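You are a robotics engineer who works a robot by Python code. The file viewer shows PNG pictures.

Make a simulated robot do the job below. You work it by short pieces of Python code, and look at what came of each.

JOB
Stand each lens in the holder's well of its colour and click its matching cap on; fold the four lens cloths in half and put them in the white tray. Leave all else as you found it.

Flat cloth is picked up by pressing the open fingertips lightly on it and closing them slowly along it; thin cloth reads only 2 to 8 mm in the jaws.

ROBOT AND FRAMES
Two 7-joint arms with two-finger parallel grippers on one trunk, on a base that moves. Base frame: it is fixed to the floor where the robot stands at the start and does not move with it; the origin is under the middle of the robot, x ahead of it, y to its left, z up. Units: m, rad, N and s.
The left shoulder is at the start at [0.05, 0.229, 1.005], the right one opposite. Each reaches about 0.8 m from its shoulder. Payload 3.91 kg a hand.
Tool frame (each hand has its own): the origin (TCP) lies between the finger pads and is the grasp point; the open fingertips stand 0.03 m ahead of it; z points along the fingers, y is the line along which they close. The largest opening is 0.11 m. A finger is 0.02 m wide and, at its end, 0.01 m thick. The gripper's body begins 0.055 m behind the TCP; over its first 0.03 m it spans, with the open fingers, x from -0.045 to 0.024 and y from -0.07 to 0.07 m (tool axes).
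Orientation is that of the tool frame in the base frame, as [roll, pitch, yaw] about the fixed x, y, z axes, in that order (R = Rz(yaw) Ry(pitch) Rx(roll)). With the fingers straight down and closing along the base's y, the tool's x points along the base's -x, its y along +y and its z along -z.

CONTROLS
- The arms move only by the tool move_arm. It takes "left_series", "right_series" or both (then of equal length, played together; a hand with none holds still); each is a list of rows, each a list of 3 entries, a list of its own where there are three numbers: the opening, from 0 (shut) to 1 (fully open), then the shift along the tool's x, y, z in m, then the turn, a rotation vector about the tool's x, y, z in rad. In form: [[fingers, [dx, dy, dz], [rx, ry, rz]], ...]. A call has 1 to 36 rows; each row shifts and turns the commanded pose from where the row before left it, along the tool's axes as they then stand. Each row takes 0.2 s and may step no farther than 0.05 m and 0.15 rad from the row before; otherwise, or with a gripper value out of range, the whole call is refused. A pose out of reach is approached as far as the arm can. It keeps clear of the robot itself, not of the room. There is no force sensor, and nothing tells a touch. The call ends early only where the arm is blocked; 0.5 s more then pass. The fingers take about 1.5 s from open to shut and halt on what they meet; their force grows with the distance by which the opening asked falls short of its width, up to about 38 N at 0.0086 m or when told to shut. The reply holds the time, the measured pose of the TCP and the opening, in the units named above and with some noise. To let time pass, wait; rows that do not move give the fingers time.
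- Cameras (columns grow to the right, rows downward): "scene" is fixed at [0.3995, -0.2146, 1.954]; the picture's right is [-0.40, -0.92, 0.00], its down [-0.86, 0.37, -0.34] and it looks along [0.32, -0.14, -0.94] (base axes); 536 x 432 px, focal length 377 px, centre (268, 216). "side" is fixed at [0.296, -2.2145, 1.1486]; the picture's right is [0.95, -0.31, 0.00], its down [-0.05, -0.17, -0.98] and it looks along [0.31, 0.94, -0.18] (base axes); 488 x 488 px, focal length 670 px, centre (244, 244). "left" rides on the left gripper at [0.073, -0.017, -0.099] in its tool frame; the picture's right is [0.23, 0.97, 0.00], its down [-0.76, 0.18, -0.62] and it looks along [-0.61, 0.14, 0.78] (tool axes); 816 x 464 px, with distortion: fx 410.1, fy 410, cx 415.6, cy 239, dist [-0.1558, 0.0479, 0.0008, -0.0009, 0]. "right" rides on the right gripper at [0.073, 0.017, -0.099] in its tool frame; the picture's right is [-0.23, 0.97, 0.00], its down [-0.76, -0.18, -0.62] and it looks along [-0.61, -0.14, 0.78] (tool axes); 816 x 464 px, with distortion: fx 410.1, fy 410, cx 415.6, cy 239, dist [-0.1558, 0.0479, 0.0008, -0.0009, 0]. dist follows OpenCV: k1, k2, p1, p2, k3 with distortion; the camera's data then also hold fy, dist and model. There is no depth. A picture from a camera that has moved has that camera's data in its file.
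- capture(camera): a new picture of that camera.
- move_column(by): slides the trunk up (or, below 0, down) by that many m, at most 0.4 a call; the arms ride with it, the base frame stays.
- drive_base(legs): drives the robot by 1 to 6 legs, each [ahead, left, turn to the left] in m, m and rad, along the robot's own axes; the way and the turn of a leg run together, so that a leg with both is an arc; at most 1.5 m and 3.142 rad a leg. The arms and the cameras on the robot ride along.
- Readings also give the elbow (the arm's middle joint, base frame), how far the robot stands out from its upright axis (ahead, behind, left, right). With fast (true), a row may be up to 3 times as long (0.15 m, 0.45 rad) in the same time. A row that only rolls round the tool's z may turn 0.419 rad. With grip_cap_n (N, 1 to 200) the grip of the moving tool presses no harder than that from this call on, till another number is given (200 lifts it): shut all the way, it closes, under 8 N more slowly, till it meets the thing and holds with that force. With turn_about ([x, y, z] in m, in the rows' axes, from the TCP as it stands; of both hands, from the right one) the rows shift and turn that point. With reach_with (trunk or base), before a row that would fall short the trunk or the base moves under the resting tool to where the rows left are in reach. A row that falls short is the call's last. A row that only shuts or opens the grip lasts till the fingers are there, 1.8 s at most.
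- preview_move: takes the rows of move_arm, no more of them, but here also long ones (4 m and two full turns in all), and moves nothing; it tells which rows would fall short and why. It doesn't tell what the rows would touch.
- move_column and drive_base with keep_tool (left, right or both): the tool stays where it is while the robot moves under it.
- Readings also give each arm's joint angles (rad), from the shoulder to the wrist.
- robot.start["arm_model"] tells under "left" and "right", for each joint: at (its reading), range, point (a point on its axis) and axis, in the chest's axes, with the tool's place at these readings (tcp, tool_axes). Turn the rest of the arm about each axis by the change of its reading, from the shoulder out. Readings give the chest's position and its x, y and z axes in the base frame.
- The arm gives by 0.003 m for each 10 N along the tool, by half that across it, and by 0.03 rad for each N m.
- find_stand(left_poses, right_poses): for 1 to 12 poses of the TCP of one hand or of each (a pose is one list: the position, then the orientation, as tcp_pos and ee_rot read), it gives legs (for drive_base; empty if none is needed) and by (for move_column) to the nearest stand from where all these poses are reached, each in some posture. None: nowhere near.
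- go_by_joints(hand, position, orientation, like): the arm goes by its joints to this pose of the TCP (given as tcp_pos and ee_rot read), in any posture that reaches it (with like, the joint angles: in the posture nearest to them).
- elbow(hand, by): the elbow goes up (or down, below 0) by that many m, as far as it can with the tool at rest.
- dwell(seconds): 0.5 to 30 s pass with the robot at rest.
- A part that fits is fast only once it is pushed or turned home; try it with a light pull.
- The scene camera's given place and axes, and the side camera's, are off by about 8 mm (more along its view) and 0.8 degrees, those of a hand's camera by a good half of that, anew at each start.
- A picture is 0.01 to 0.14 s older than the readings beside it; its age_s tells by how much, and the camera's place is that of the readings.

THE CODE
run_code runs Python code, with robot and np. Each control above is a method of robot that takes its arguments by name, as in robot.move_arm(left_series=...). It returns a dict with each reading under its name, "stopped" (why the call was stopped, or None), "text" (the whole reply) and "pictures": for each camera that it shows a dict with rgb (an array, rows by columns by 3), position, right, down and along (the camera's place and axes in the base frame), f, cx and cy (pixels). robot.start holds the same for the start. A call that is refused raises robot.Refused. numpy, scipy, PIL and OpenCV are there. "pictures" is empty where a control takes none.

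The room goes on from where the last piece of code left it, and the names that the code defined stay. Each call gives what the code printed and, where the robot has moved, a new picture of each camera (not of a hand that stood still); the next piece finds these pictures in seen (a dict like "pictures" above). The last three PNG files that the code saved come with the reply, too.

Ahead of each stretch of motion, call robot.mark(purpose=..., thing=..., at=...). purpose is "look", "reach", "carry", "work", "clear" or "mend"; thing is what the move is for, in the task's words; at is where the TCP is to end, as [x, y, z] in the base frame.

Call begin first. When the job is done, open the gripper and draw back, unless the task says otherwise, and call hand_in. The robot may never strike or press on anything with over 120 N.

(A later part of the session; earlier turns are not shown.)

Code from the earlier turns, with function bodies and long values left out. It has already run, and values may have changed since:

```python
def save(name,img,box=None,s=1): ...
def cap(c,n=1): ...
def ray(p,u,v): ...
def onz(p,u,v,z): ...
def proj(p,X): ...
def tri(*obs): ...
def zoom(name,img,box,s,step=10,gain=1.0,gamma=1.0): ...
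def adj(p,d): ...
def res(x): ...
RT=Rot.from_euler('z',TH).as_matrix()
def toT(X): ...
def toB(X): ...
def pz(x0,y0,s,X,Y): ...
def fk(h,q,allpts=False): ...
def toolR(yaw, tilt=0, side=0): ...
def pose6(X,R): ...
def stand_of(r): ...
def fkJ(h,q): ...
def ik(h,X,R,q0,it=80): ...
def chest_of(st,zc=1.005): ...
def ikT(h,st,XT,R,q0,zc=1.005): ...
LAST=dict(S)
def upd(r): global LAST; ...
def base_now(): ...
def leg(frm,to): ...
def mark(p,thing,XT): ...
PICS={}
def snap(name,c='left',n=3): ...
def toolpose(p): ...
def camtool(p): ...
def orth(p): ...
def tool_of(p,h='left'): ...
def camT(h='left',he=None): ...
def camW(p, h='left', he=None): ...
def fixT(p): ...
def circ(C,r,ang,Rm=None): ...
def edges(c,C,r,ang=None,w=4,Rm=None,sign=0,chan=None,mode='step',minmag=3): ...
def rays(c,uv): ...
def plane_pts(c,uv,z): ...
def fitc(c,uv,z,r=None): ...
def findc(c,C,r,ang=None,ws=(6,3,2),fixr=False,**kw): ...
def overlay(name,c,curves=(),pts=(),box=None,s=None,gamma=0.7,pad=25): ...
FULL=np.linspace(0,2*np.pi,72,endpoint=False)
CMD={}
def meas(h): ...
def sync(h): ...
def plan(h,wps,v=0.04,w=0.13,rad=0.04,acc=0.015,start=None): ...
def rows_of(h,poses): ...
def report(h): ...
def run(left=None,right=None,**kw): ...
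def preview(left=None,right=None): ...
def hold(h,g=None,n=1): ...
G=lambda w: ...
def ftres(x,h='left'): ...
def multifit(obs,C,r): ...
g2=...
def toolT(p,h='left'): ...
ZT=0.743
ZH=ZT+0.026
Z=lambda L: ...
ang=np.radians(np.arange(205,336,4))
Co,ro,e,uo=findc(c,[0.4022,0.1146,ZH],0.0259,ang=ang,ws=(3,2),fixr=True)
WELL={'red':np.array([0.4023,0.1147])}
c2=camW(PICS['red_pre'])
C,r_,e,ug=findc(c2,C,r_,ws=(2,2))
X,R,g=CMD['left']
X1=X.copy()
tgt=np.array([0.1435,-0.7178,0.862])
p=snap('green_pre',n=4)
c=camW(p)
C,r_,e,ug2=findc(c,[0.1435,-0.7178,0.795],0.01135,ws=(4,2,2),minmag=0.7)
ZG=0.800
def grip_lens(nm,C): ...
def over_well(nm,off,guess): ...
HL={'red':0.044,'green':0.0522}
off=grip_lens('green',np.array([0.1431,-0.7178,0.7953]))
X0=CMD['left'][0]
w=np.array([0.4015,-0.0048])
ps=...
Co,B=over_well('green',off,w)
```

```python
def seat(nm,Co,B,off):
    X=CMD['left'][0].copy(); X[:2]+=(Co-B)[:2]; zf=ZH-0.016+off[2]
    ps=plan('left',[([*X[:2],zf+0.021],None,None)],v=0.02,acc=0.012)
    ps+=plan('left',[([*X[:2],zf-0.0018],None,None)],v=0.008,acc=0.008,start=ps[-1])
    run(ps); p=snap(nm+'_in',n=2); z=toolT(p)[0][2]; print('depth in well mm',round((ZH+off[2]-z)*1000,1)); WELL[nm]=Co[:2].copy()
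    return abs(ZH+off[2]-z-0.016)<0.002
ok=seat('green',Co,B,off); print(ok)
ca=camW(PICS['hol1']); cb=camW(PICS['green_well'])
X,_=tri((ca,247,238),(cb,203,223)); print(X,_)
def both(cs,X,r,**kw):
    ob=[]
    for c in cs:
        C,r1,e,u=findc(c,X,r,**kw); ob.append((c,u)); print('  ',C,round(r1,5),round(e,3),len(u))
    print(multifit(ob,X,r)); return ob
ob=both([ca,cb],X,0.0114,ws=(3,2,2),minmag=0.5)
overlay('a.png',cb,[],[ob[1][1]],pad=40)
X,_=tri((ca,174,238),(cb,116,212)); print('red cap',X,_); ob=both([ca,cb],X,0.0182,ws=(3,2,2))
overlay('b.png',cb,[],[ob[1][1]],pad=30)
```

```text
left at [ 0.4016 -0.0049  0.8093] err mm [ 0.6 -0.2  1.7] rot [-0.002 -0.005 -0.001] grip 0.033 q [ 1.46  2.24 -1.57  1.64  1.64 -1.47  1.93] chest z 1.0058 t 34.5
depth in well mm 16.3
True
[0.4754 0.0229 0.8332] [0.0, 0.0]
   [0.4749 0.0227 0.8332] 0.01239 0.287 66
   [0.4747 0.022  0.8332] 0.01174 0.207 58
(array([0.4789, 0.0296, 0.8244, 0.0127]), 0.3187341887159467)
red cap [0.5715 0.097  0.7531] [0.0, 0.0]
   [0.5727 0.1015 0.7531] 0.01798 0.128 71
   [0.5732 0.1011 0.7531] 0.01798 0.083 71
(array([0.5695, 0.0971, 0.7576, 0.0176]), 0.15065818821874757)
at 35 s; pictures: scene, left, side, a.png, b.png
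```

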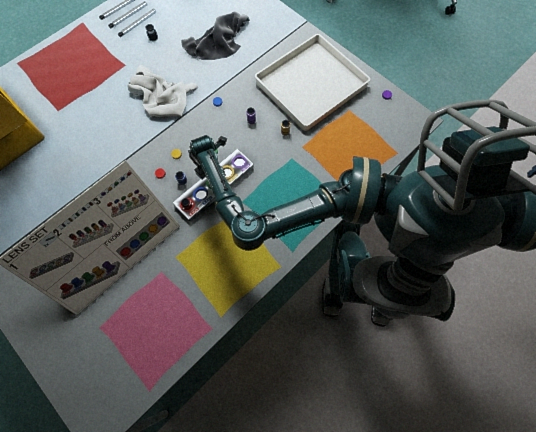

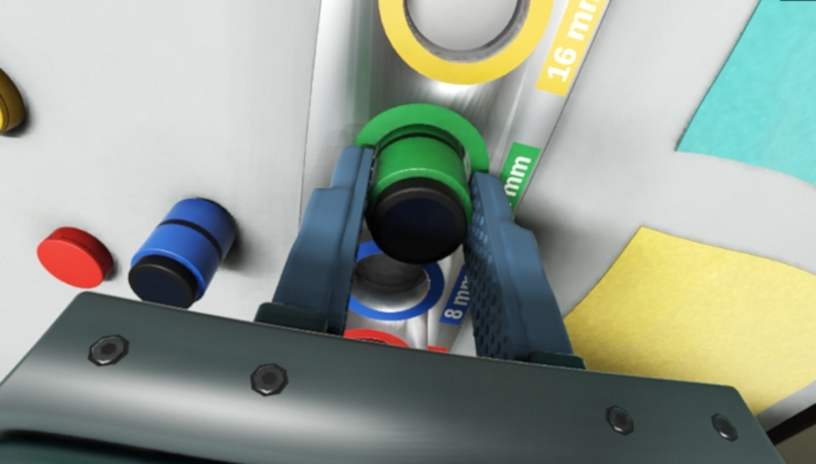

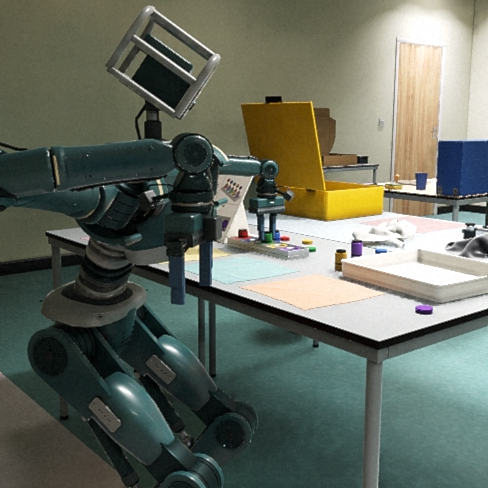

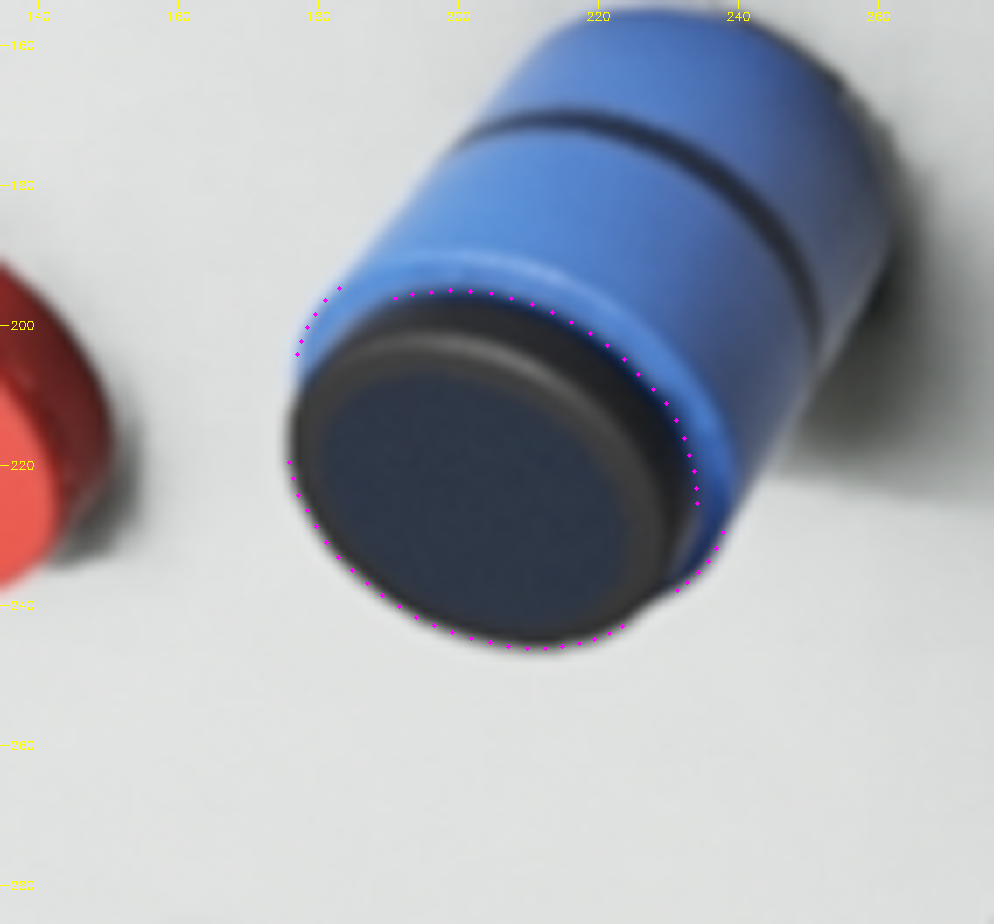

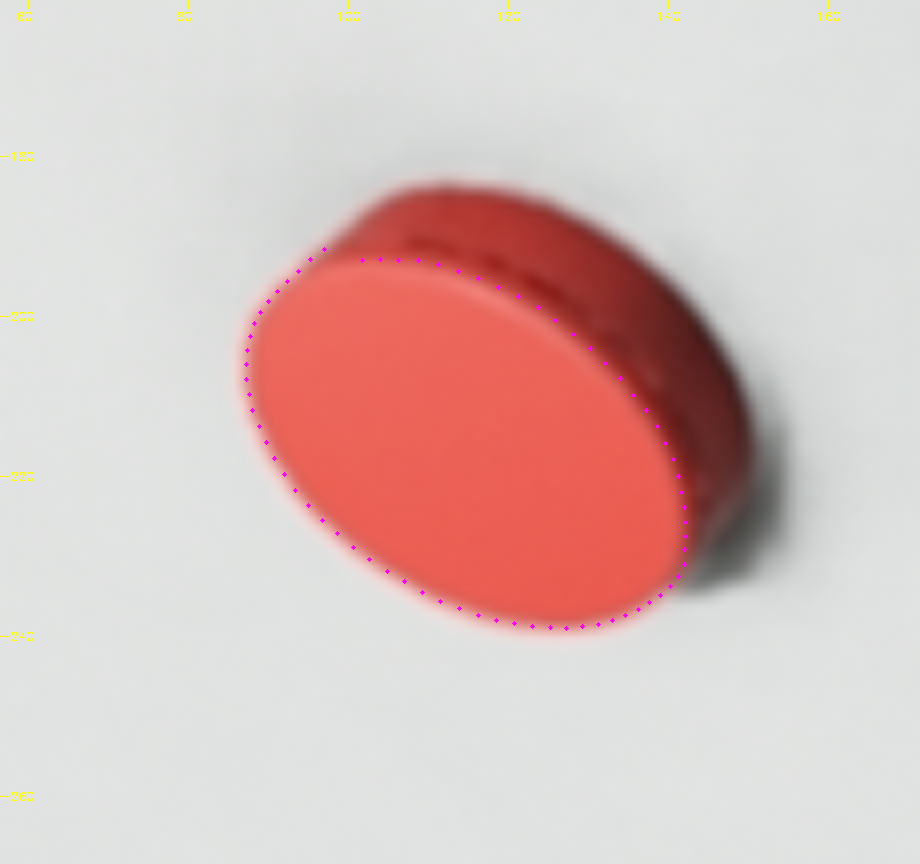

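```python
X=plane_pts(cb,[(201.3,225.4)],0.791)[0]; C,r_,e,ub=findc(cb,X,0.0114,ws=(2,1.5),minmag=0.5); print(C,r_,e)
assert np.linalg.norm(C[:2]-[0.495,0.062])<0.008
def let_go(nm,w=0.052):
    X,R,g=CMD['left']; X1=X.copy(); X1[2]=meas('left')[0][2]
    mark('clear',nm,X1+[0,0,0.06]); run([(X1,R,G(w))]); return X1
def over_lens(nm,guess,h):
    p=snap(nm+'_pre',n=3); c=camW(p)
    C0,r0,e0,u=findc(c,[*guess,ZT+h],0.0142,ws=(12,6,3),ang=np.radians(np.degrees(np.arctan2(*(-RT.T@toolT(p)[1][:,0])[[1,0]]))+np.arange(-60,61,5)),fixr=True)
    C,r_,e,u=findc(c,C0,0.01135,ws=(3,2,2),minmag=0.5)
    cz=c['position'][2]; z=cz-(cz-C[2])*0.01136/r_
    C2=fitc(c,u,z)[0]; print('glass',C,r_,e,len(u),'height by size',z-ZT,C2,'tool',toolT(p)[0])
    overlay('a.png',c,[circ(C,r_,FULL)],[u],pad=50); return C,C2
X1=let_go('green lens')
tgt=np.array([C[0],C[1],0.858])
ps=plan('left',[(X1+[0,0,0.066],None,G(0.056)),(tgt+[-0.02,-0.014,0.016],toolR(64),None),(tgt,toolR(58),G(0.058))],v=0.04,w=0.14,rad=0.03)
preview(ps); mark('reach','blue lens',[C[0],C[1],ZG]); run(ps)
C,C2=over_lens('blue',C[:2],0.048)
```

```text
[0.4971 0.0623 0.791 ] 0.012079461115302295 0.18132402340152384
left at [ 0.4018 -0.005   0.8093] err mm [ 0.7 -0.4  0. ] rot [-0.002 -0.004 -0.001] grip 0.052 q [ 1.46  2.24 -1.57  1.64  1.64 -1.48  1.93] chest z 1.0057 t 35.3
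8 rows; every row is in reach
left at [0.4971 0.0616 0.8584] err mm [ 0.1 -0.7  0.4] rot [-0.    -0.    -0.004] grip 0.0586 q [ 1.37  1.93 -1.35  0.93  1.61 -1.64  0.98] chest z 1.0053 t 37.7
glass [0.497  0.0622 0.791 ] 0.011293185183162038 0.04206104112606645 70 height by size 0.04705261314872222 [0.4972 0.0626 0.7901] tool [0.497  0.0617 0.858 ]
at 38 s; pictures: scene, left, side, a.png
```

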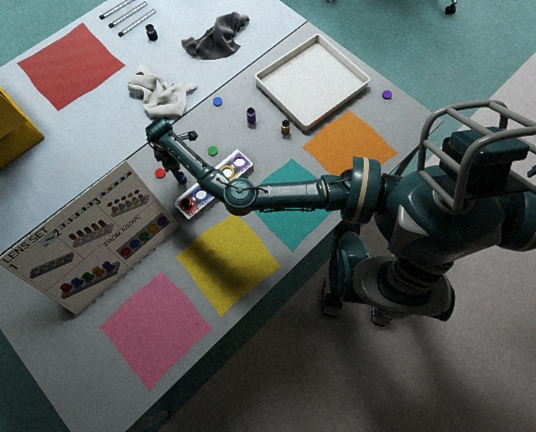

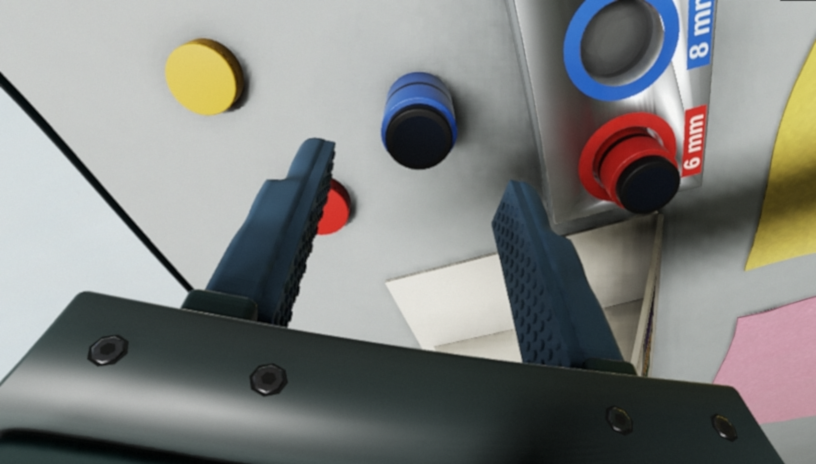

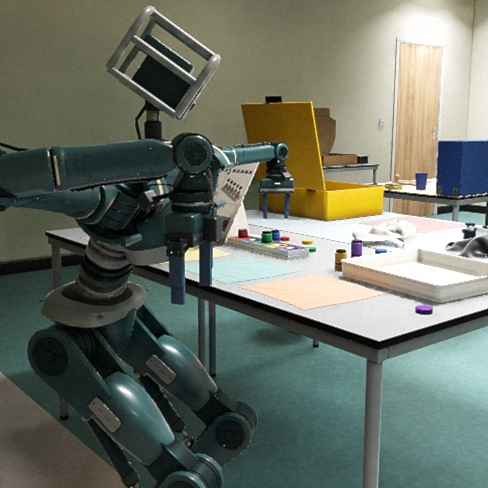

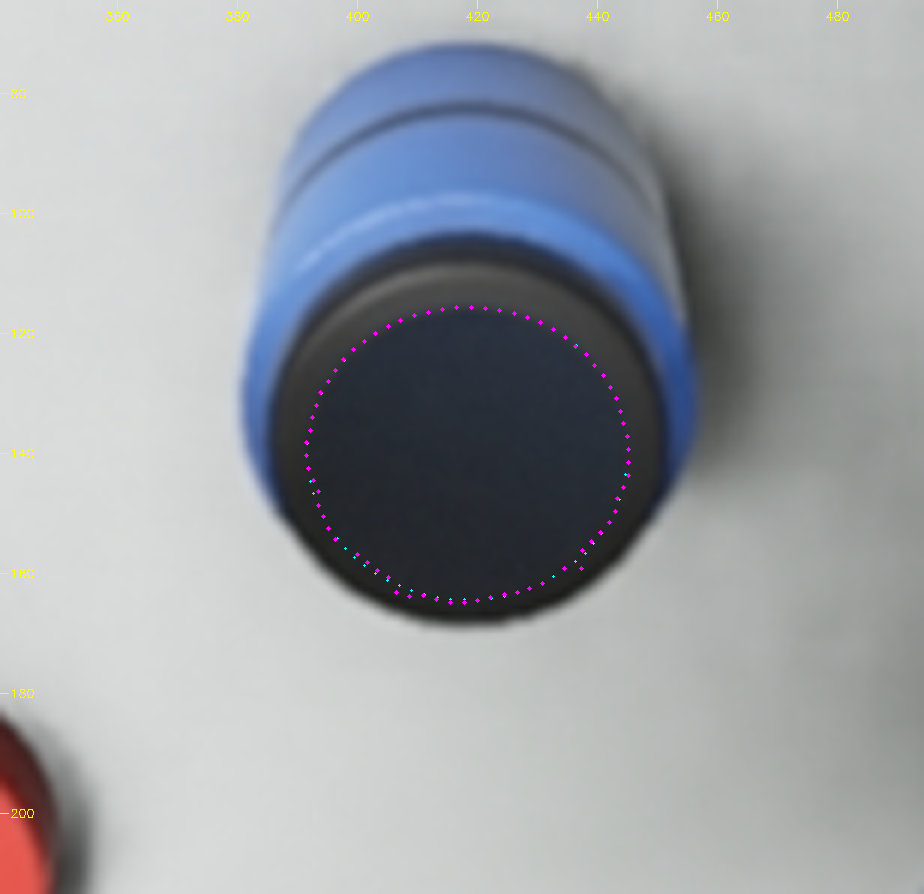

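```python
HL['blue']=0.048
off=grip_lens('blue',np.array([0.4971,0.0624,0.791]))
assert 0.031<LAST['left_grip_width']<0.035
X0=CMD['left'][0]; w=np.array([0.4017,0.0548])
ps=plan('left',[(X0+[-0.004,0,0.062],toolR(62),None),([w[0]+0.015,w[1],0.866],toolR(86),None),([*w,0.855],toolR(90),None)],v=0.04,w=0.14,rad=0.03)
preview(ps); mark('carry','blue lens',[*w,0.81]); run(ps)
Co,B=over_well('blue',off,w)
```

```text
left at [0.4974 0.0618 0.7996] err mm [ 0.3 -0.6 -0.4] rot [-0.    -0.    -0.004] grip 0.033 q [ 1.43  1.92 -1.6   0.94  1.7  -1.47  0.98] chest z 1.0053 t 40.4
in hand: base of lens in tool frame [-0.0012  0.0009  0.0565] 0.15740971977467808 49 free radius 0.011413392787187648
7 rows; every row is in reach
left at [0.4017 0.0548 0.8549] err mm [-0.   0.  -0.1] rot [-0.002 -0.004 -0.001] grip 0.0329 q [ 1.44  2.28 -1.44  1.48  1.66 -1.6   1.74] chest z 1.005 t 42.3
well [0.402  0.0548 0.769 ] 0.025823226372717493 0.033409589603617534 39 lens base [0.4008 0.0558 0.7981] diff mm [  1.25  -1.   -29.13]
at 42 s; pictures: scene, left, side, a.png
```

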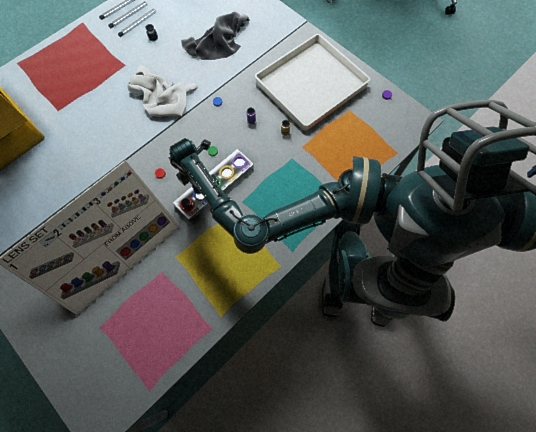

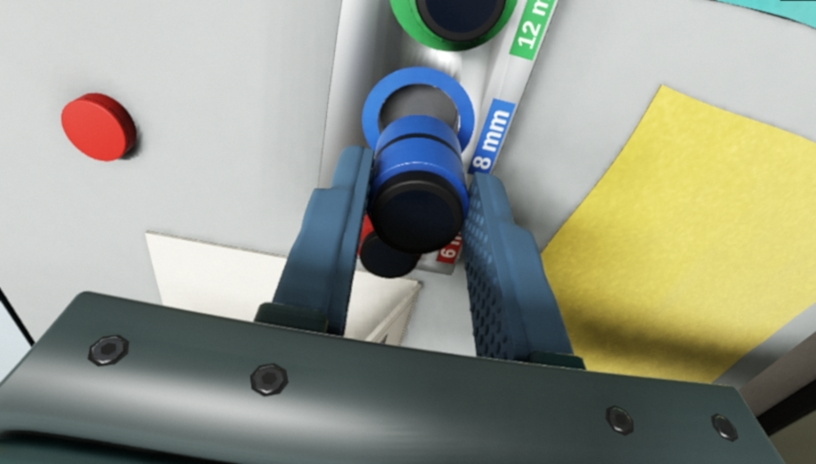

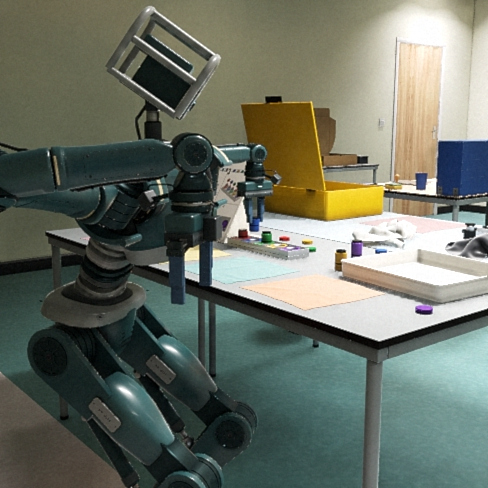

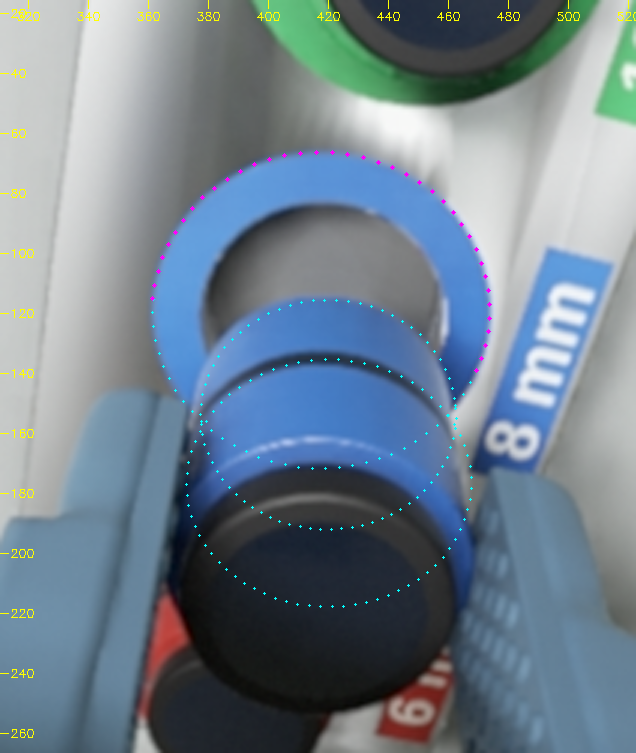

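```python
def band(p,zt):
    c=camT('left'); c['rgb']=p['rgb']
    C,r_,e,u=findc(c,[0,0,zt],0.0171,ang=np.radians(np.arange(-55,56,4)),ws=(5,3),fixr=True,mode='ridge',minmag=1); return C,e,len(u)
for k,zt in(('red_well',0.057),('green_well',0.0564),('blue_well',0.0565),('blue_grip',0.0565)):
    print(k,band(PICS[k],zt-0.0205))
```

```text
red_well (array([-0.0008, -0.0001,  0.0365]), 0.04130184443908343, 28)
green_well (array([-0.0007, -0.    ,  0.0359]), 0.06555060053691983, 28)
blue_well (array([-0.001 , -0.0003,  0.036 ]), 0.05526934376874626, 28)
blue_grip (array([-0.0011, -0.0003,  0.036 ]), 0.06151045152612278, 27)
at 42 s; pictures: none, as the robot has not moved
```

```python
def off_band(p,zt):
    C,e,n=band(p,zt-0.0205); print('band',C,e,n); return np.array([C[0]+0.0008,C[1],zt])
off=off_band(PICS['blue_well'],0.0565); X,R=toolT(PICS['blue_well']); B=X+RT.T@R@off; print((Co-B)*1000)
assert seat('blue',Co,B,off)
X1=let_go('blue lens')
gy=np.array([0.3835,-0.3388]); tgt=np.array([*gy,0.868])
ps=plan('left',[(X1+[0,0,0.085],None,G(0.056)),(tgt+[0.003,0.05,0.025],toolR(52),None),(tgt,toolR(48),G(0.06))],v=0.048,w=0.14,rad=0.04)
preview(ps); mark('reach','yellow lens',[*gy,ZG]); run(ps)
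C,C2=over_lens('yellow',gy,0.056)
```

```text
band [-0.001  -0.0003  0.036 ] 0.05526934376874626 28
[  0.048   -0.0863 -29.1687]
left at [0.4017 0.0543 0.8115] err mm [-0.  -0.4  3.8] rot [-0.    -0.007 -0.003] grip 0.0329 q [ 1.48  2.28 -1.58  1.49  1.64 -1.49  1.74] chest z 1.0051 t 44.0
depth in well mm 14.2
left at [0.4021 0.0542 0.8111] err mm [ 0.4 -0.5 -0.4] rot [-0.007 -0.002 -0.003] grip 0.0518 q [ 1.48  2.28 -1.58  1.48  1.64 -1.49  1.73] chest z 1.0049 t 44.8
13 rows; every row is in reach
left at [ 0.3828 -0.3395  0.8676] err mm [-0.7 -0.7 -0.4] rot [ 0.001 -0.005  0.   ] grip 0.0599 q [ 1.26  1.51 -1.08  1.84  1.6  -1.75  2.12] chest z 1.0046 t 48.3
glass [ 0.3836 -0.3402  0.799 ] 0.011501309137311472 0.05672702054451001 65 height by size 0.057980967264951055 [ 0.3832 -0.341   0.801 ] tool [ 0.3828 -0.3395  0.8672]
at 48 s; pictures: scene, left, side, a.png
```

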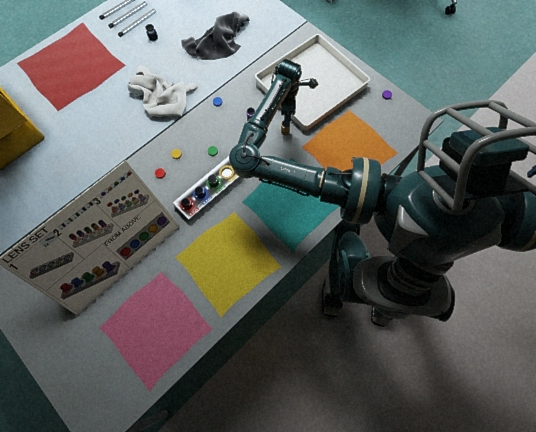

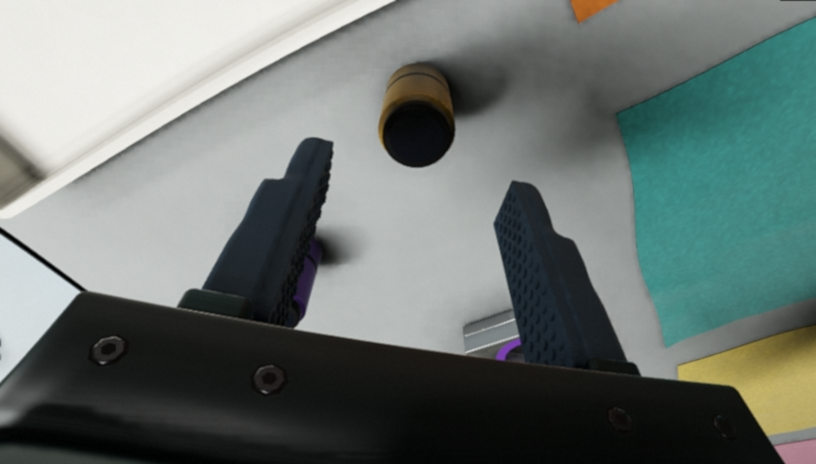

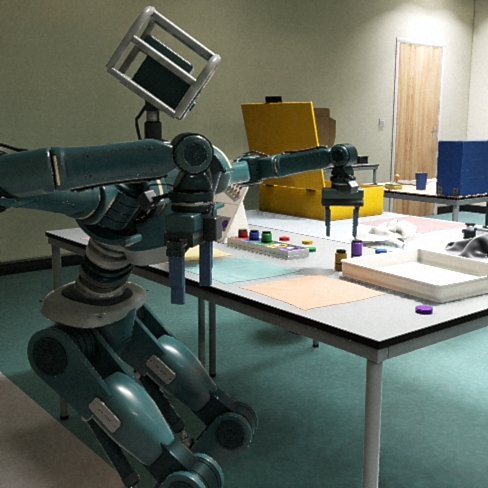

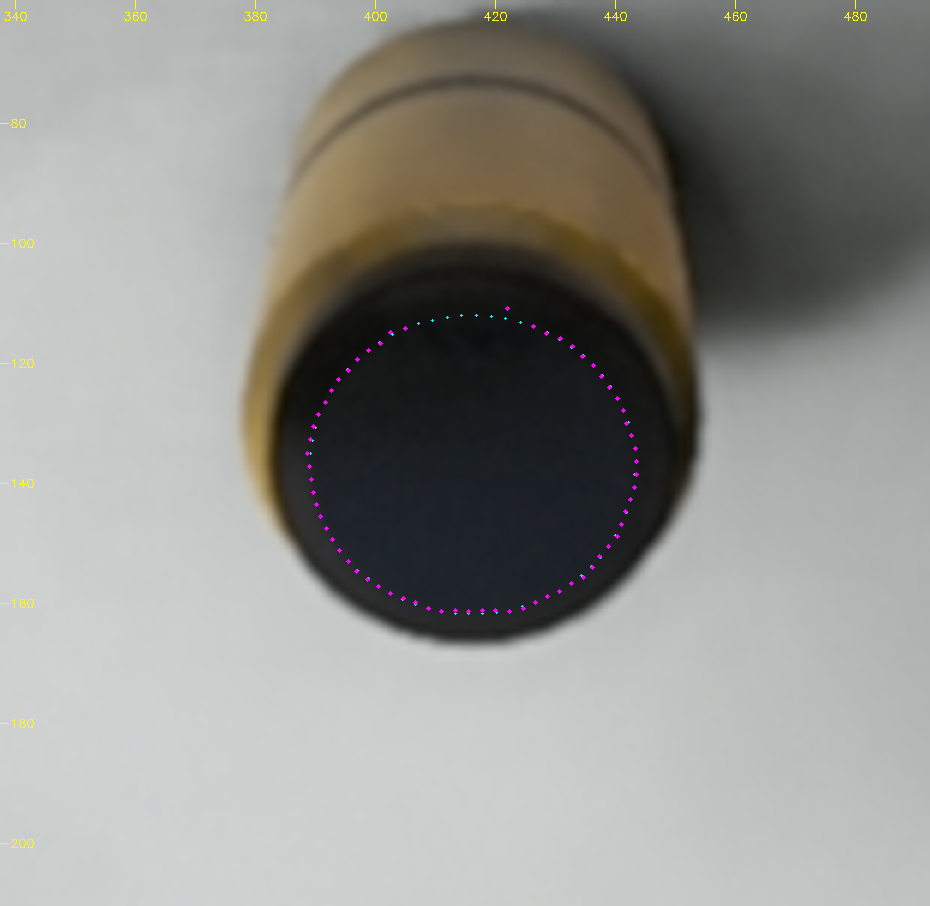

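```python
HL['yellow']=0.056
def grip_lens(nm,C):
    ps=plan('left',[([C[0],C[1],ZG],None,G(0.054))],v=0.03)
    run(ps+[(ps[-1][0],ps[-1][1],0.0)],grip_cap_n=20)
    p=snap(nm+'_grip',n=3); return off_band(p,toolT(p)[0][2]-ZT)
off=grip_lens('yellow',np.array([0.3839,-0.3401]))
assert 0.031<LAST['left_grip_width']<0.035
X0=CMD['left'][0]; w=np.array([0.4012,-0.0646])
ps=plan('left',[(X0+[0,0.006,0.072],toolR(52),None),([w[0],w[1]-0.03,0.872],toolR(82),None),([*w,0.855],toolR(88),None)],v=0.045,w=0.14,rad=0.04)
preview(ps); mark('carry','yellow lens',[*w,0.81]); run(ps)
Co,B=over_well('yellow',off,w); print(off_band(PICS['yellow_well'],off[2]))
```

```text
left at [ 0.3833 -0.3404  0.7999] err mm [-0.6 -0.3 -0.1] rot [ 0.002 -0.004  0.   ] grip 0.0331 q [ 1.13  1.52 -1.16  1.85  1.54 -1.55  2.12] chest z 1.0046 t 50.7
band [-0.0001 -0.0001  0.0362] 0.10623327365333335 27
10 rows; every row is in reach
left at [ 0.4014 -0.0646  0.8545] err mm [ 0.2  0.  -0.5] rot [-0.003 -0.    -0.003] grip 0.0331 q [ 1.34  2.18 -1.37  1.74  1.71 -1.56  2.06] chest z 1.005 t 53.2
well [ 0.4012 -0.0647  0.769 ] 0.026018157309808356 0.07732265439812716 39 lens base [ 0.4013 -0.0656  0.7977] diff mm [ -0.08   0.93 -28.71]
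band [-0.     -0.0002  0.0362] 0.025612888413508936 28
[ 0.0008 -0.0002  0.0567]
at 53 s; pictures: scene, left, side, a.png
```

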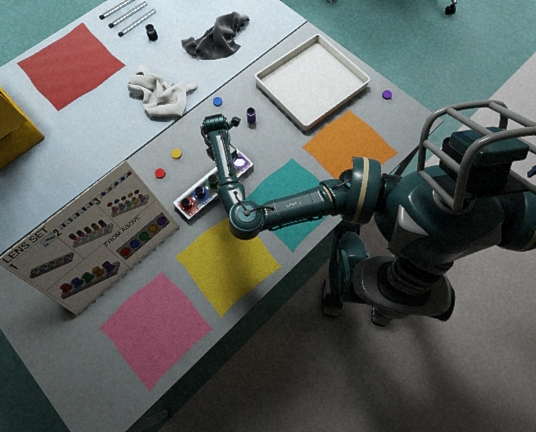

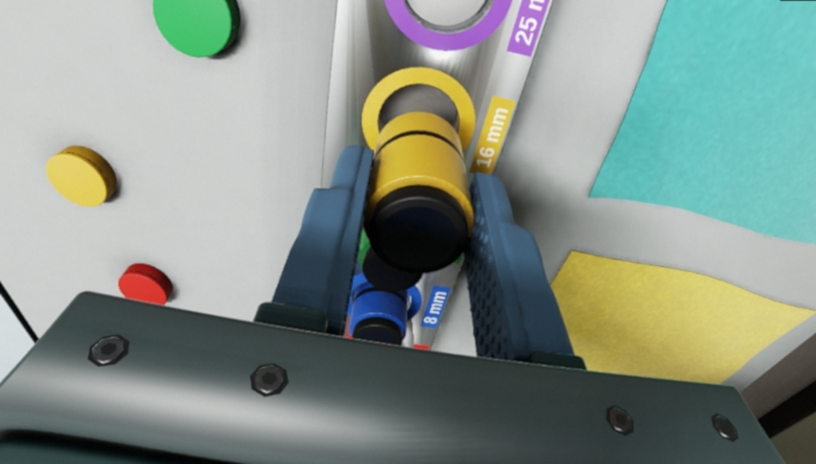

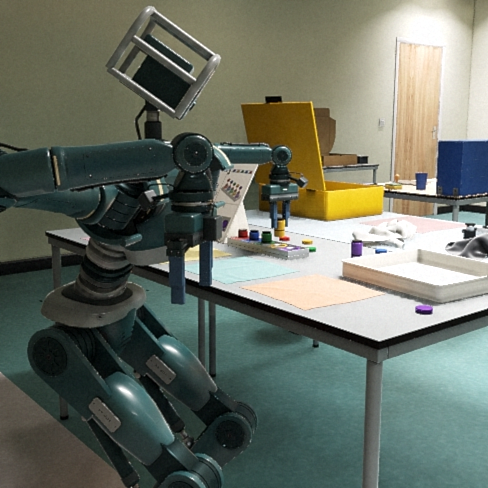

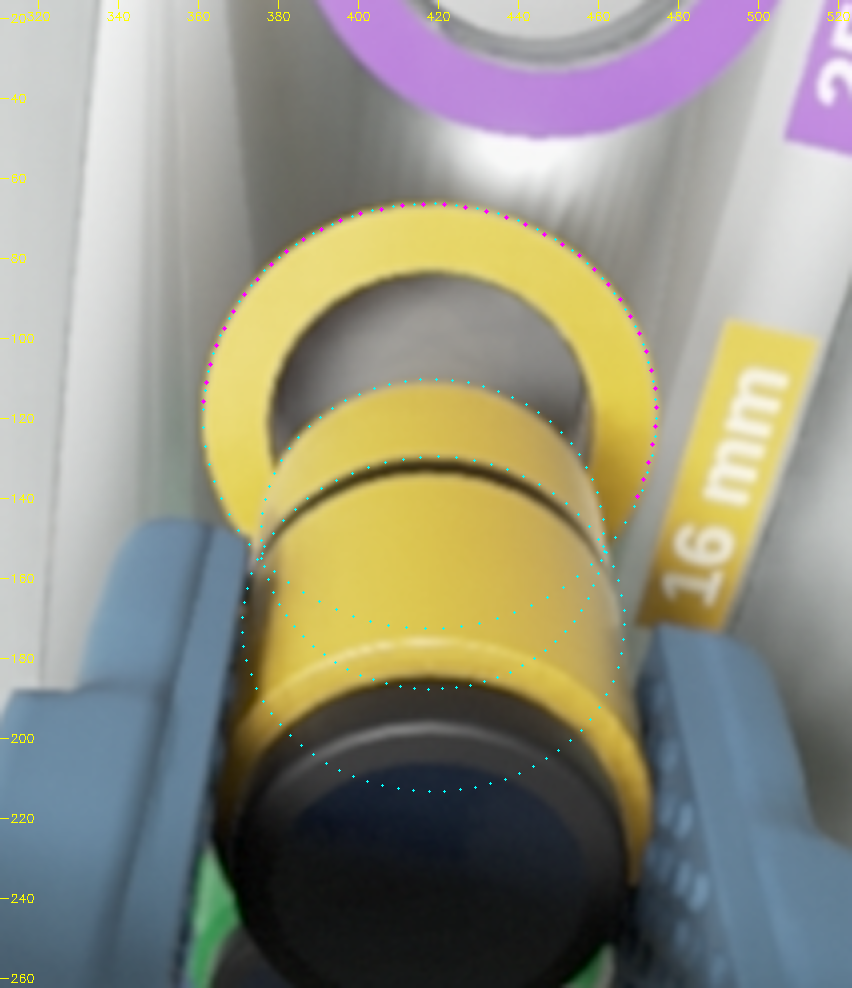

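```python
assert seat('yellow',Co,B,off)
X1=let_go('yellow lens')
gp=np.array([0.5088,-0.2858]); tgt=np.array([*gp,0.872])
ps=plan('left',[(X1+[0,0,0.085],None,G(0.056)),(tgt+[-0.02,0.04,0.022],toolR(52),None),(tgt,toolR(45),G(0.06))],v=0.048,w=0.14,rad=0.04)
preview(ps); mark('reach','purple lens',[*gp,ZG]); run(ps)
C,C2=over_lens('purple',gp,0.061)
```

```text
left at [ 0.4007 -0.0651  0.8109] err mm [-0.4 -1.5  3. ] rot [-0.001 -0.002 -0.003] grip 0.0331 q [ 1.34  2.17 -1.51  1.75  1.68 -1.42  2.07] chest z 1.0052 t 54.9
depth in well mm 14.8
left at [ 0.4009 -0.065   0.8098] err mm [-0.2 -1.3 -1.1] rot [-0.001 -0.002 -0.003] grip 0.0521 q [ 1.34  2.17 -1.51  1.75  1.68 -1.42  2.07] chest z 1.005 t 55.6
10 rows; every row is in reach
left at [ 0.5089 -0.2867  0.8713] err mm [ 0.1 -0.9 -0.7] rot [-0.001  0.002 -0.003] grip 0.0592 q [ 1.23  1.41 -0.97  1.28  1.44 -1.81  1.59] chest z 1.0052 t 58.1
glass [ 0.5086 -0.2848  0.804 ] 0.011525651534110922 0.05816834918471146 68 height by size 0.06330572462747286 [ 0.508  -0.2858  0.8063] tool [ 0.5088 -0.2866  0.8711]
at 58 s; pictures: scene, left, side, a.png
```

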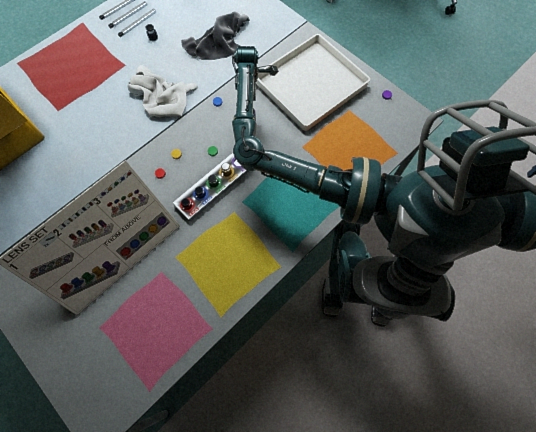

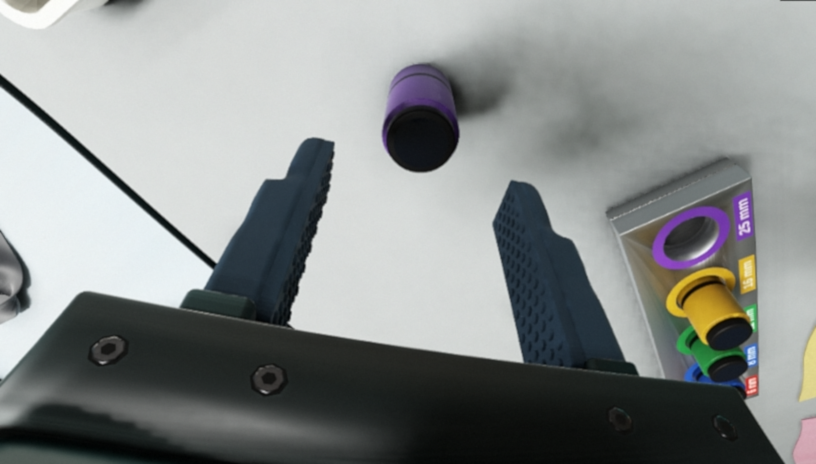

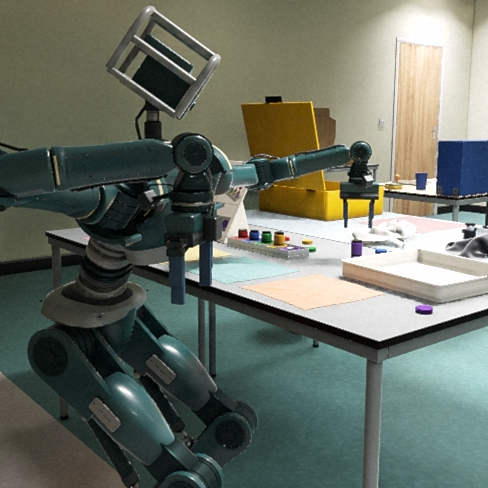

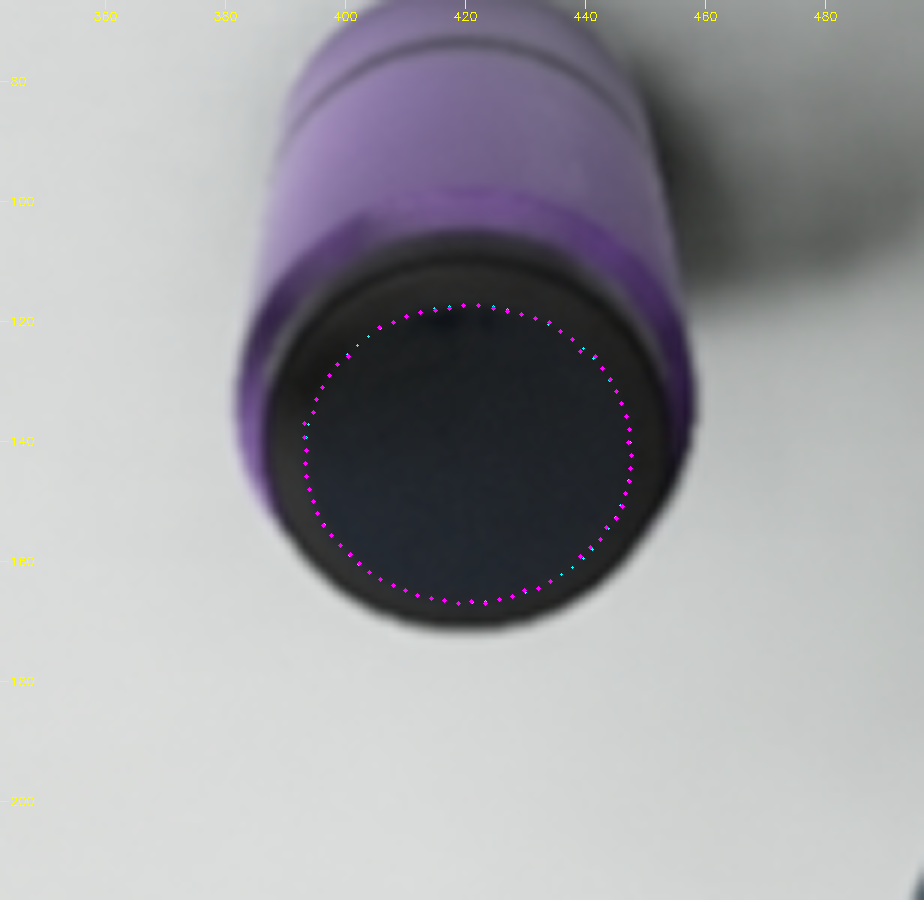

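```python
HL['purple']=0.061
off=grip_lens('purple',np.array([0.5086,-0.2845]))
assert 0.031<LAST['left_grip_width']<0.035
X0=CMD['left'][0]; w=np.array([0.4008,-0.1245])
ps=plan('left',[(X0+[-0.004,0.006,0.068],toolR(49),None),([w[0]+0.015,w[1]-0.025,0.87],toolR(75),None),([*w,0.855],toolR(80),None)],v=0.045,w=0.14,rad=0.04)
preview(ps); mark('carry','purple lens',[*w,0.81]); run(ps)
Co,B=over_well('purple',off,w); print(off_band(PICS['purple_well'],off[2]))
```

```text
left at [ 0.5087 -0.2856  0.7991] err mm [ 0.1 -1.1 -0.9] rot [-0.     0.003 -0.003] grip 0.0334 q [ 1.07  1.43 -1.03  1.3   1.5  -1.59  1.59] chest z 1.0052 t 60.5
band [ 0.     -0.0002  0.0354] 0.08860549437111377 28
8 rows; every row is in reach
left at [ 0.4005 -0.125   0.8546] err mm [-0.3 -0.5 -0.4] rot [-0.003 -0.003 -0.001] grip 0.0334 q [ 1.22  2.1  -1.28  1.82  1.74 -1.51  2.1 ] chest z 1.0053 t 62.4
well [ 0.4009 -0.1247  0.769 ] 0.025937079713376016 0.06789104858807848 39 lens base [ 0.4006 -0.1259  0.7984] diff mm [  0.29   1.18 -29.43]
band [ 0.0001 -0.0002  0.0354] 0.036860067569446237 27
[ 0.0009 -0.0002  0.0559]
at 62 s; pictures: scene, left, side, a.png
```

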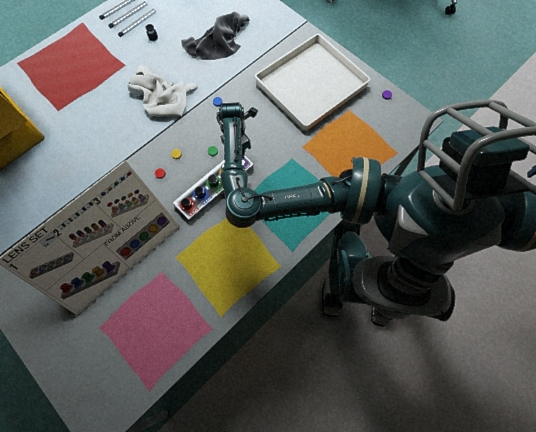

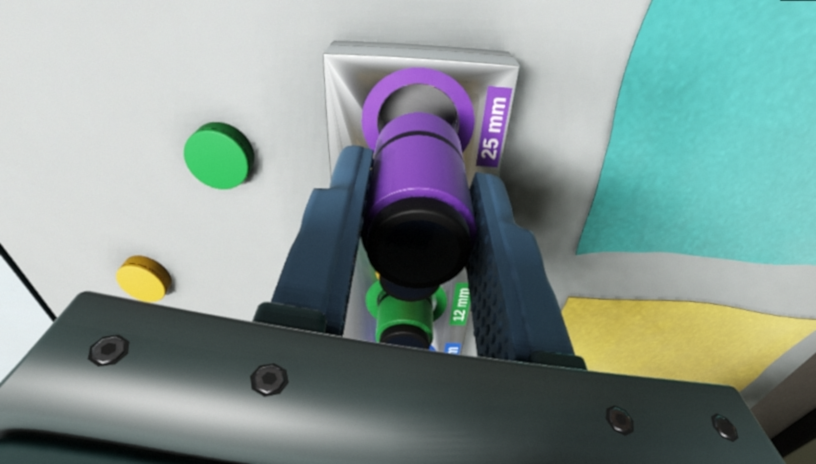

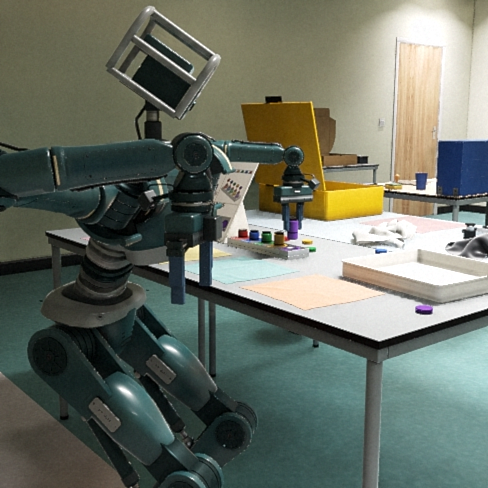

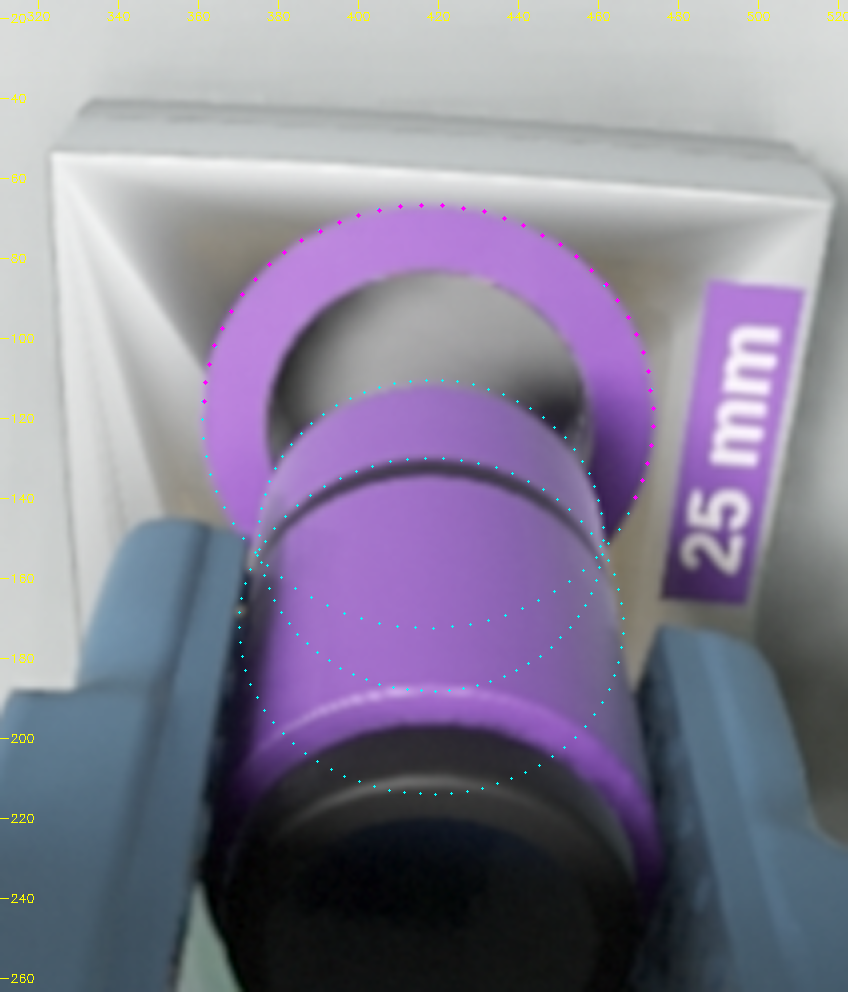

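```python
B2=B+np.array([0,0.0003,0])
ok=seat('purple',Co,B2,off); print(ok)
def capfit(keys,X,r=0.018,ws=(8,4,2)):
    ob=[]
    for k in keys:
        c=camW(PICS[k]); C,r1,e,u=findc(c,X,r,ws=ws); ob.append((c,u)); print('  ',k,C,round(r1,5),round(e,3),len(u))
    if len(ob)>1: print('  joint',multifit(ob,X,r))
    return ob
c=camW(PICS['purple_well'])
X=plane_pts(c,[(216,160)],0.754)[0]; print('green'); ob=capfit(['purple_well','purple_in'],X,ws=(3,2))
overlay('a.png',ob[0][0],[],[ob[0][1]],pad=30)
X=plane_pts(camW(PICS['blue_pre']),[(200,79)],0.754)[0]; print('yellow'); ob=capfit(['blue_pre','hol1','yellow_well','purple_well'],X,ws=(3,2))
overlay('b.png',ob[0][0],[],[ob[0][1]],pad=30)
print('red'); ob=capfit(['hol1','green_well','blue_well','blue_in'],np.array([0.5725,0.101,0.754]),ws=(3,2))
print('purple'); ob=capfit(['L2','red_pre','green_pre'],np.array([0.223,-0.737,0.754]),ws=(3,2))
```

```text
left at [ 0.4011 -0.1243  0.8104] err mm [ 0.  -0.7  3.3] rot [-0.003 -0.005 -0.001] grip 0.0334 q [ 1.2   2.08 -1.4   1.83  1.7  -1.37  2.1 ] chest z 1.0055 t 64.1
depth in well mm 14.6
True
green
   purple_well [ 0.5093 -0.0928  0.754 ] 0.018 0.038 71
   purple_in [ 0.5092 -0.0932  0.754 ] 0.01793 0.035 71
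  joint (array([ 0.5103, -0.0919,  0.7523,  0.0182]), 0.04281941300796066)
yellow
   blue_pre [0.5935 0.0106 0.754 ] 0.01807 0.033 72
   hol1 [0.5925 0.0102 0.754 ] 0.01808 0.071 71
   yellow_well [0.593  0.0096 0.754 ] 0.01806 0.083 71
   purple_well [0.5922 0.0084 0.754 ] 0.01803 0.23 68
  joint (array([0.5944, 0.0108, 0.7524, 0.0182]), 0.18090736544431468)
red
   hol1 [0.572  0.1007 0.754 ] 0.01791 0.127 71
   green_well [0.5725 0.1003 0.754 ] 0.0179 0.084 71
   blue_well [0.5726 0.101  0.754 ] 0.01787 0.053 71
   blue_in [0.5722 0.1005 0.754 ] 0.01782 0.039 58
  joint (array([0.5739, 0.102 , 0.7522, 0.0181]), 0.10330881028590075)
purple
   L2 [ 0.2234 -0.7372  0.754 ] 0.01839 0.115 71
   red_pre [ 0.2238 -0.7371  0.754 ] 0.01844 0.104 72
   green_pre [ 0.2229 -0.7369  0.754 ] 0.01835 0.042 71
  joint (array([ 0.2232, -0.7367,  0.7545,  0.0184]), 0.17174220991217176)
at 64 s; pictures: scene, left, side, a.png, b.png
```

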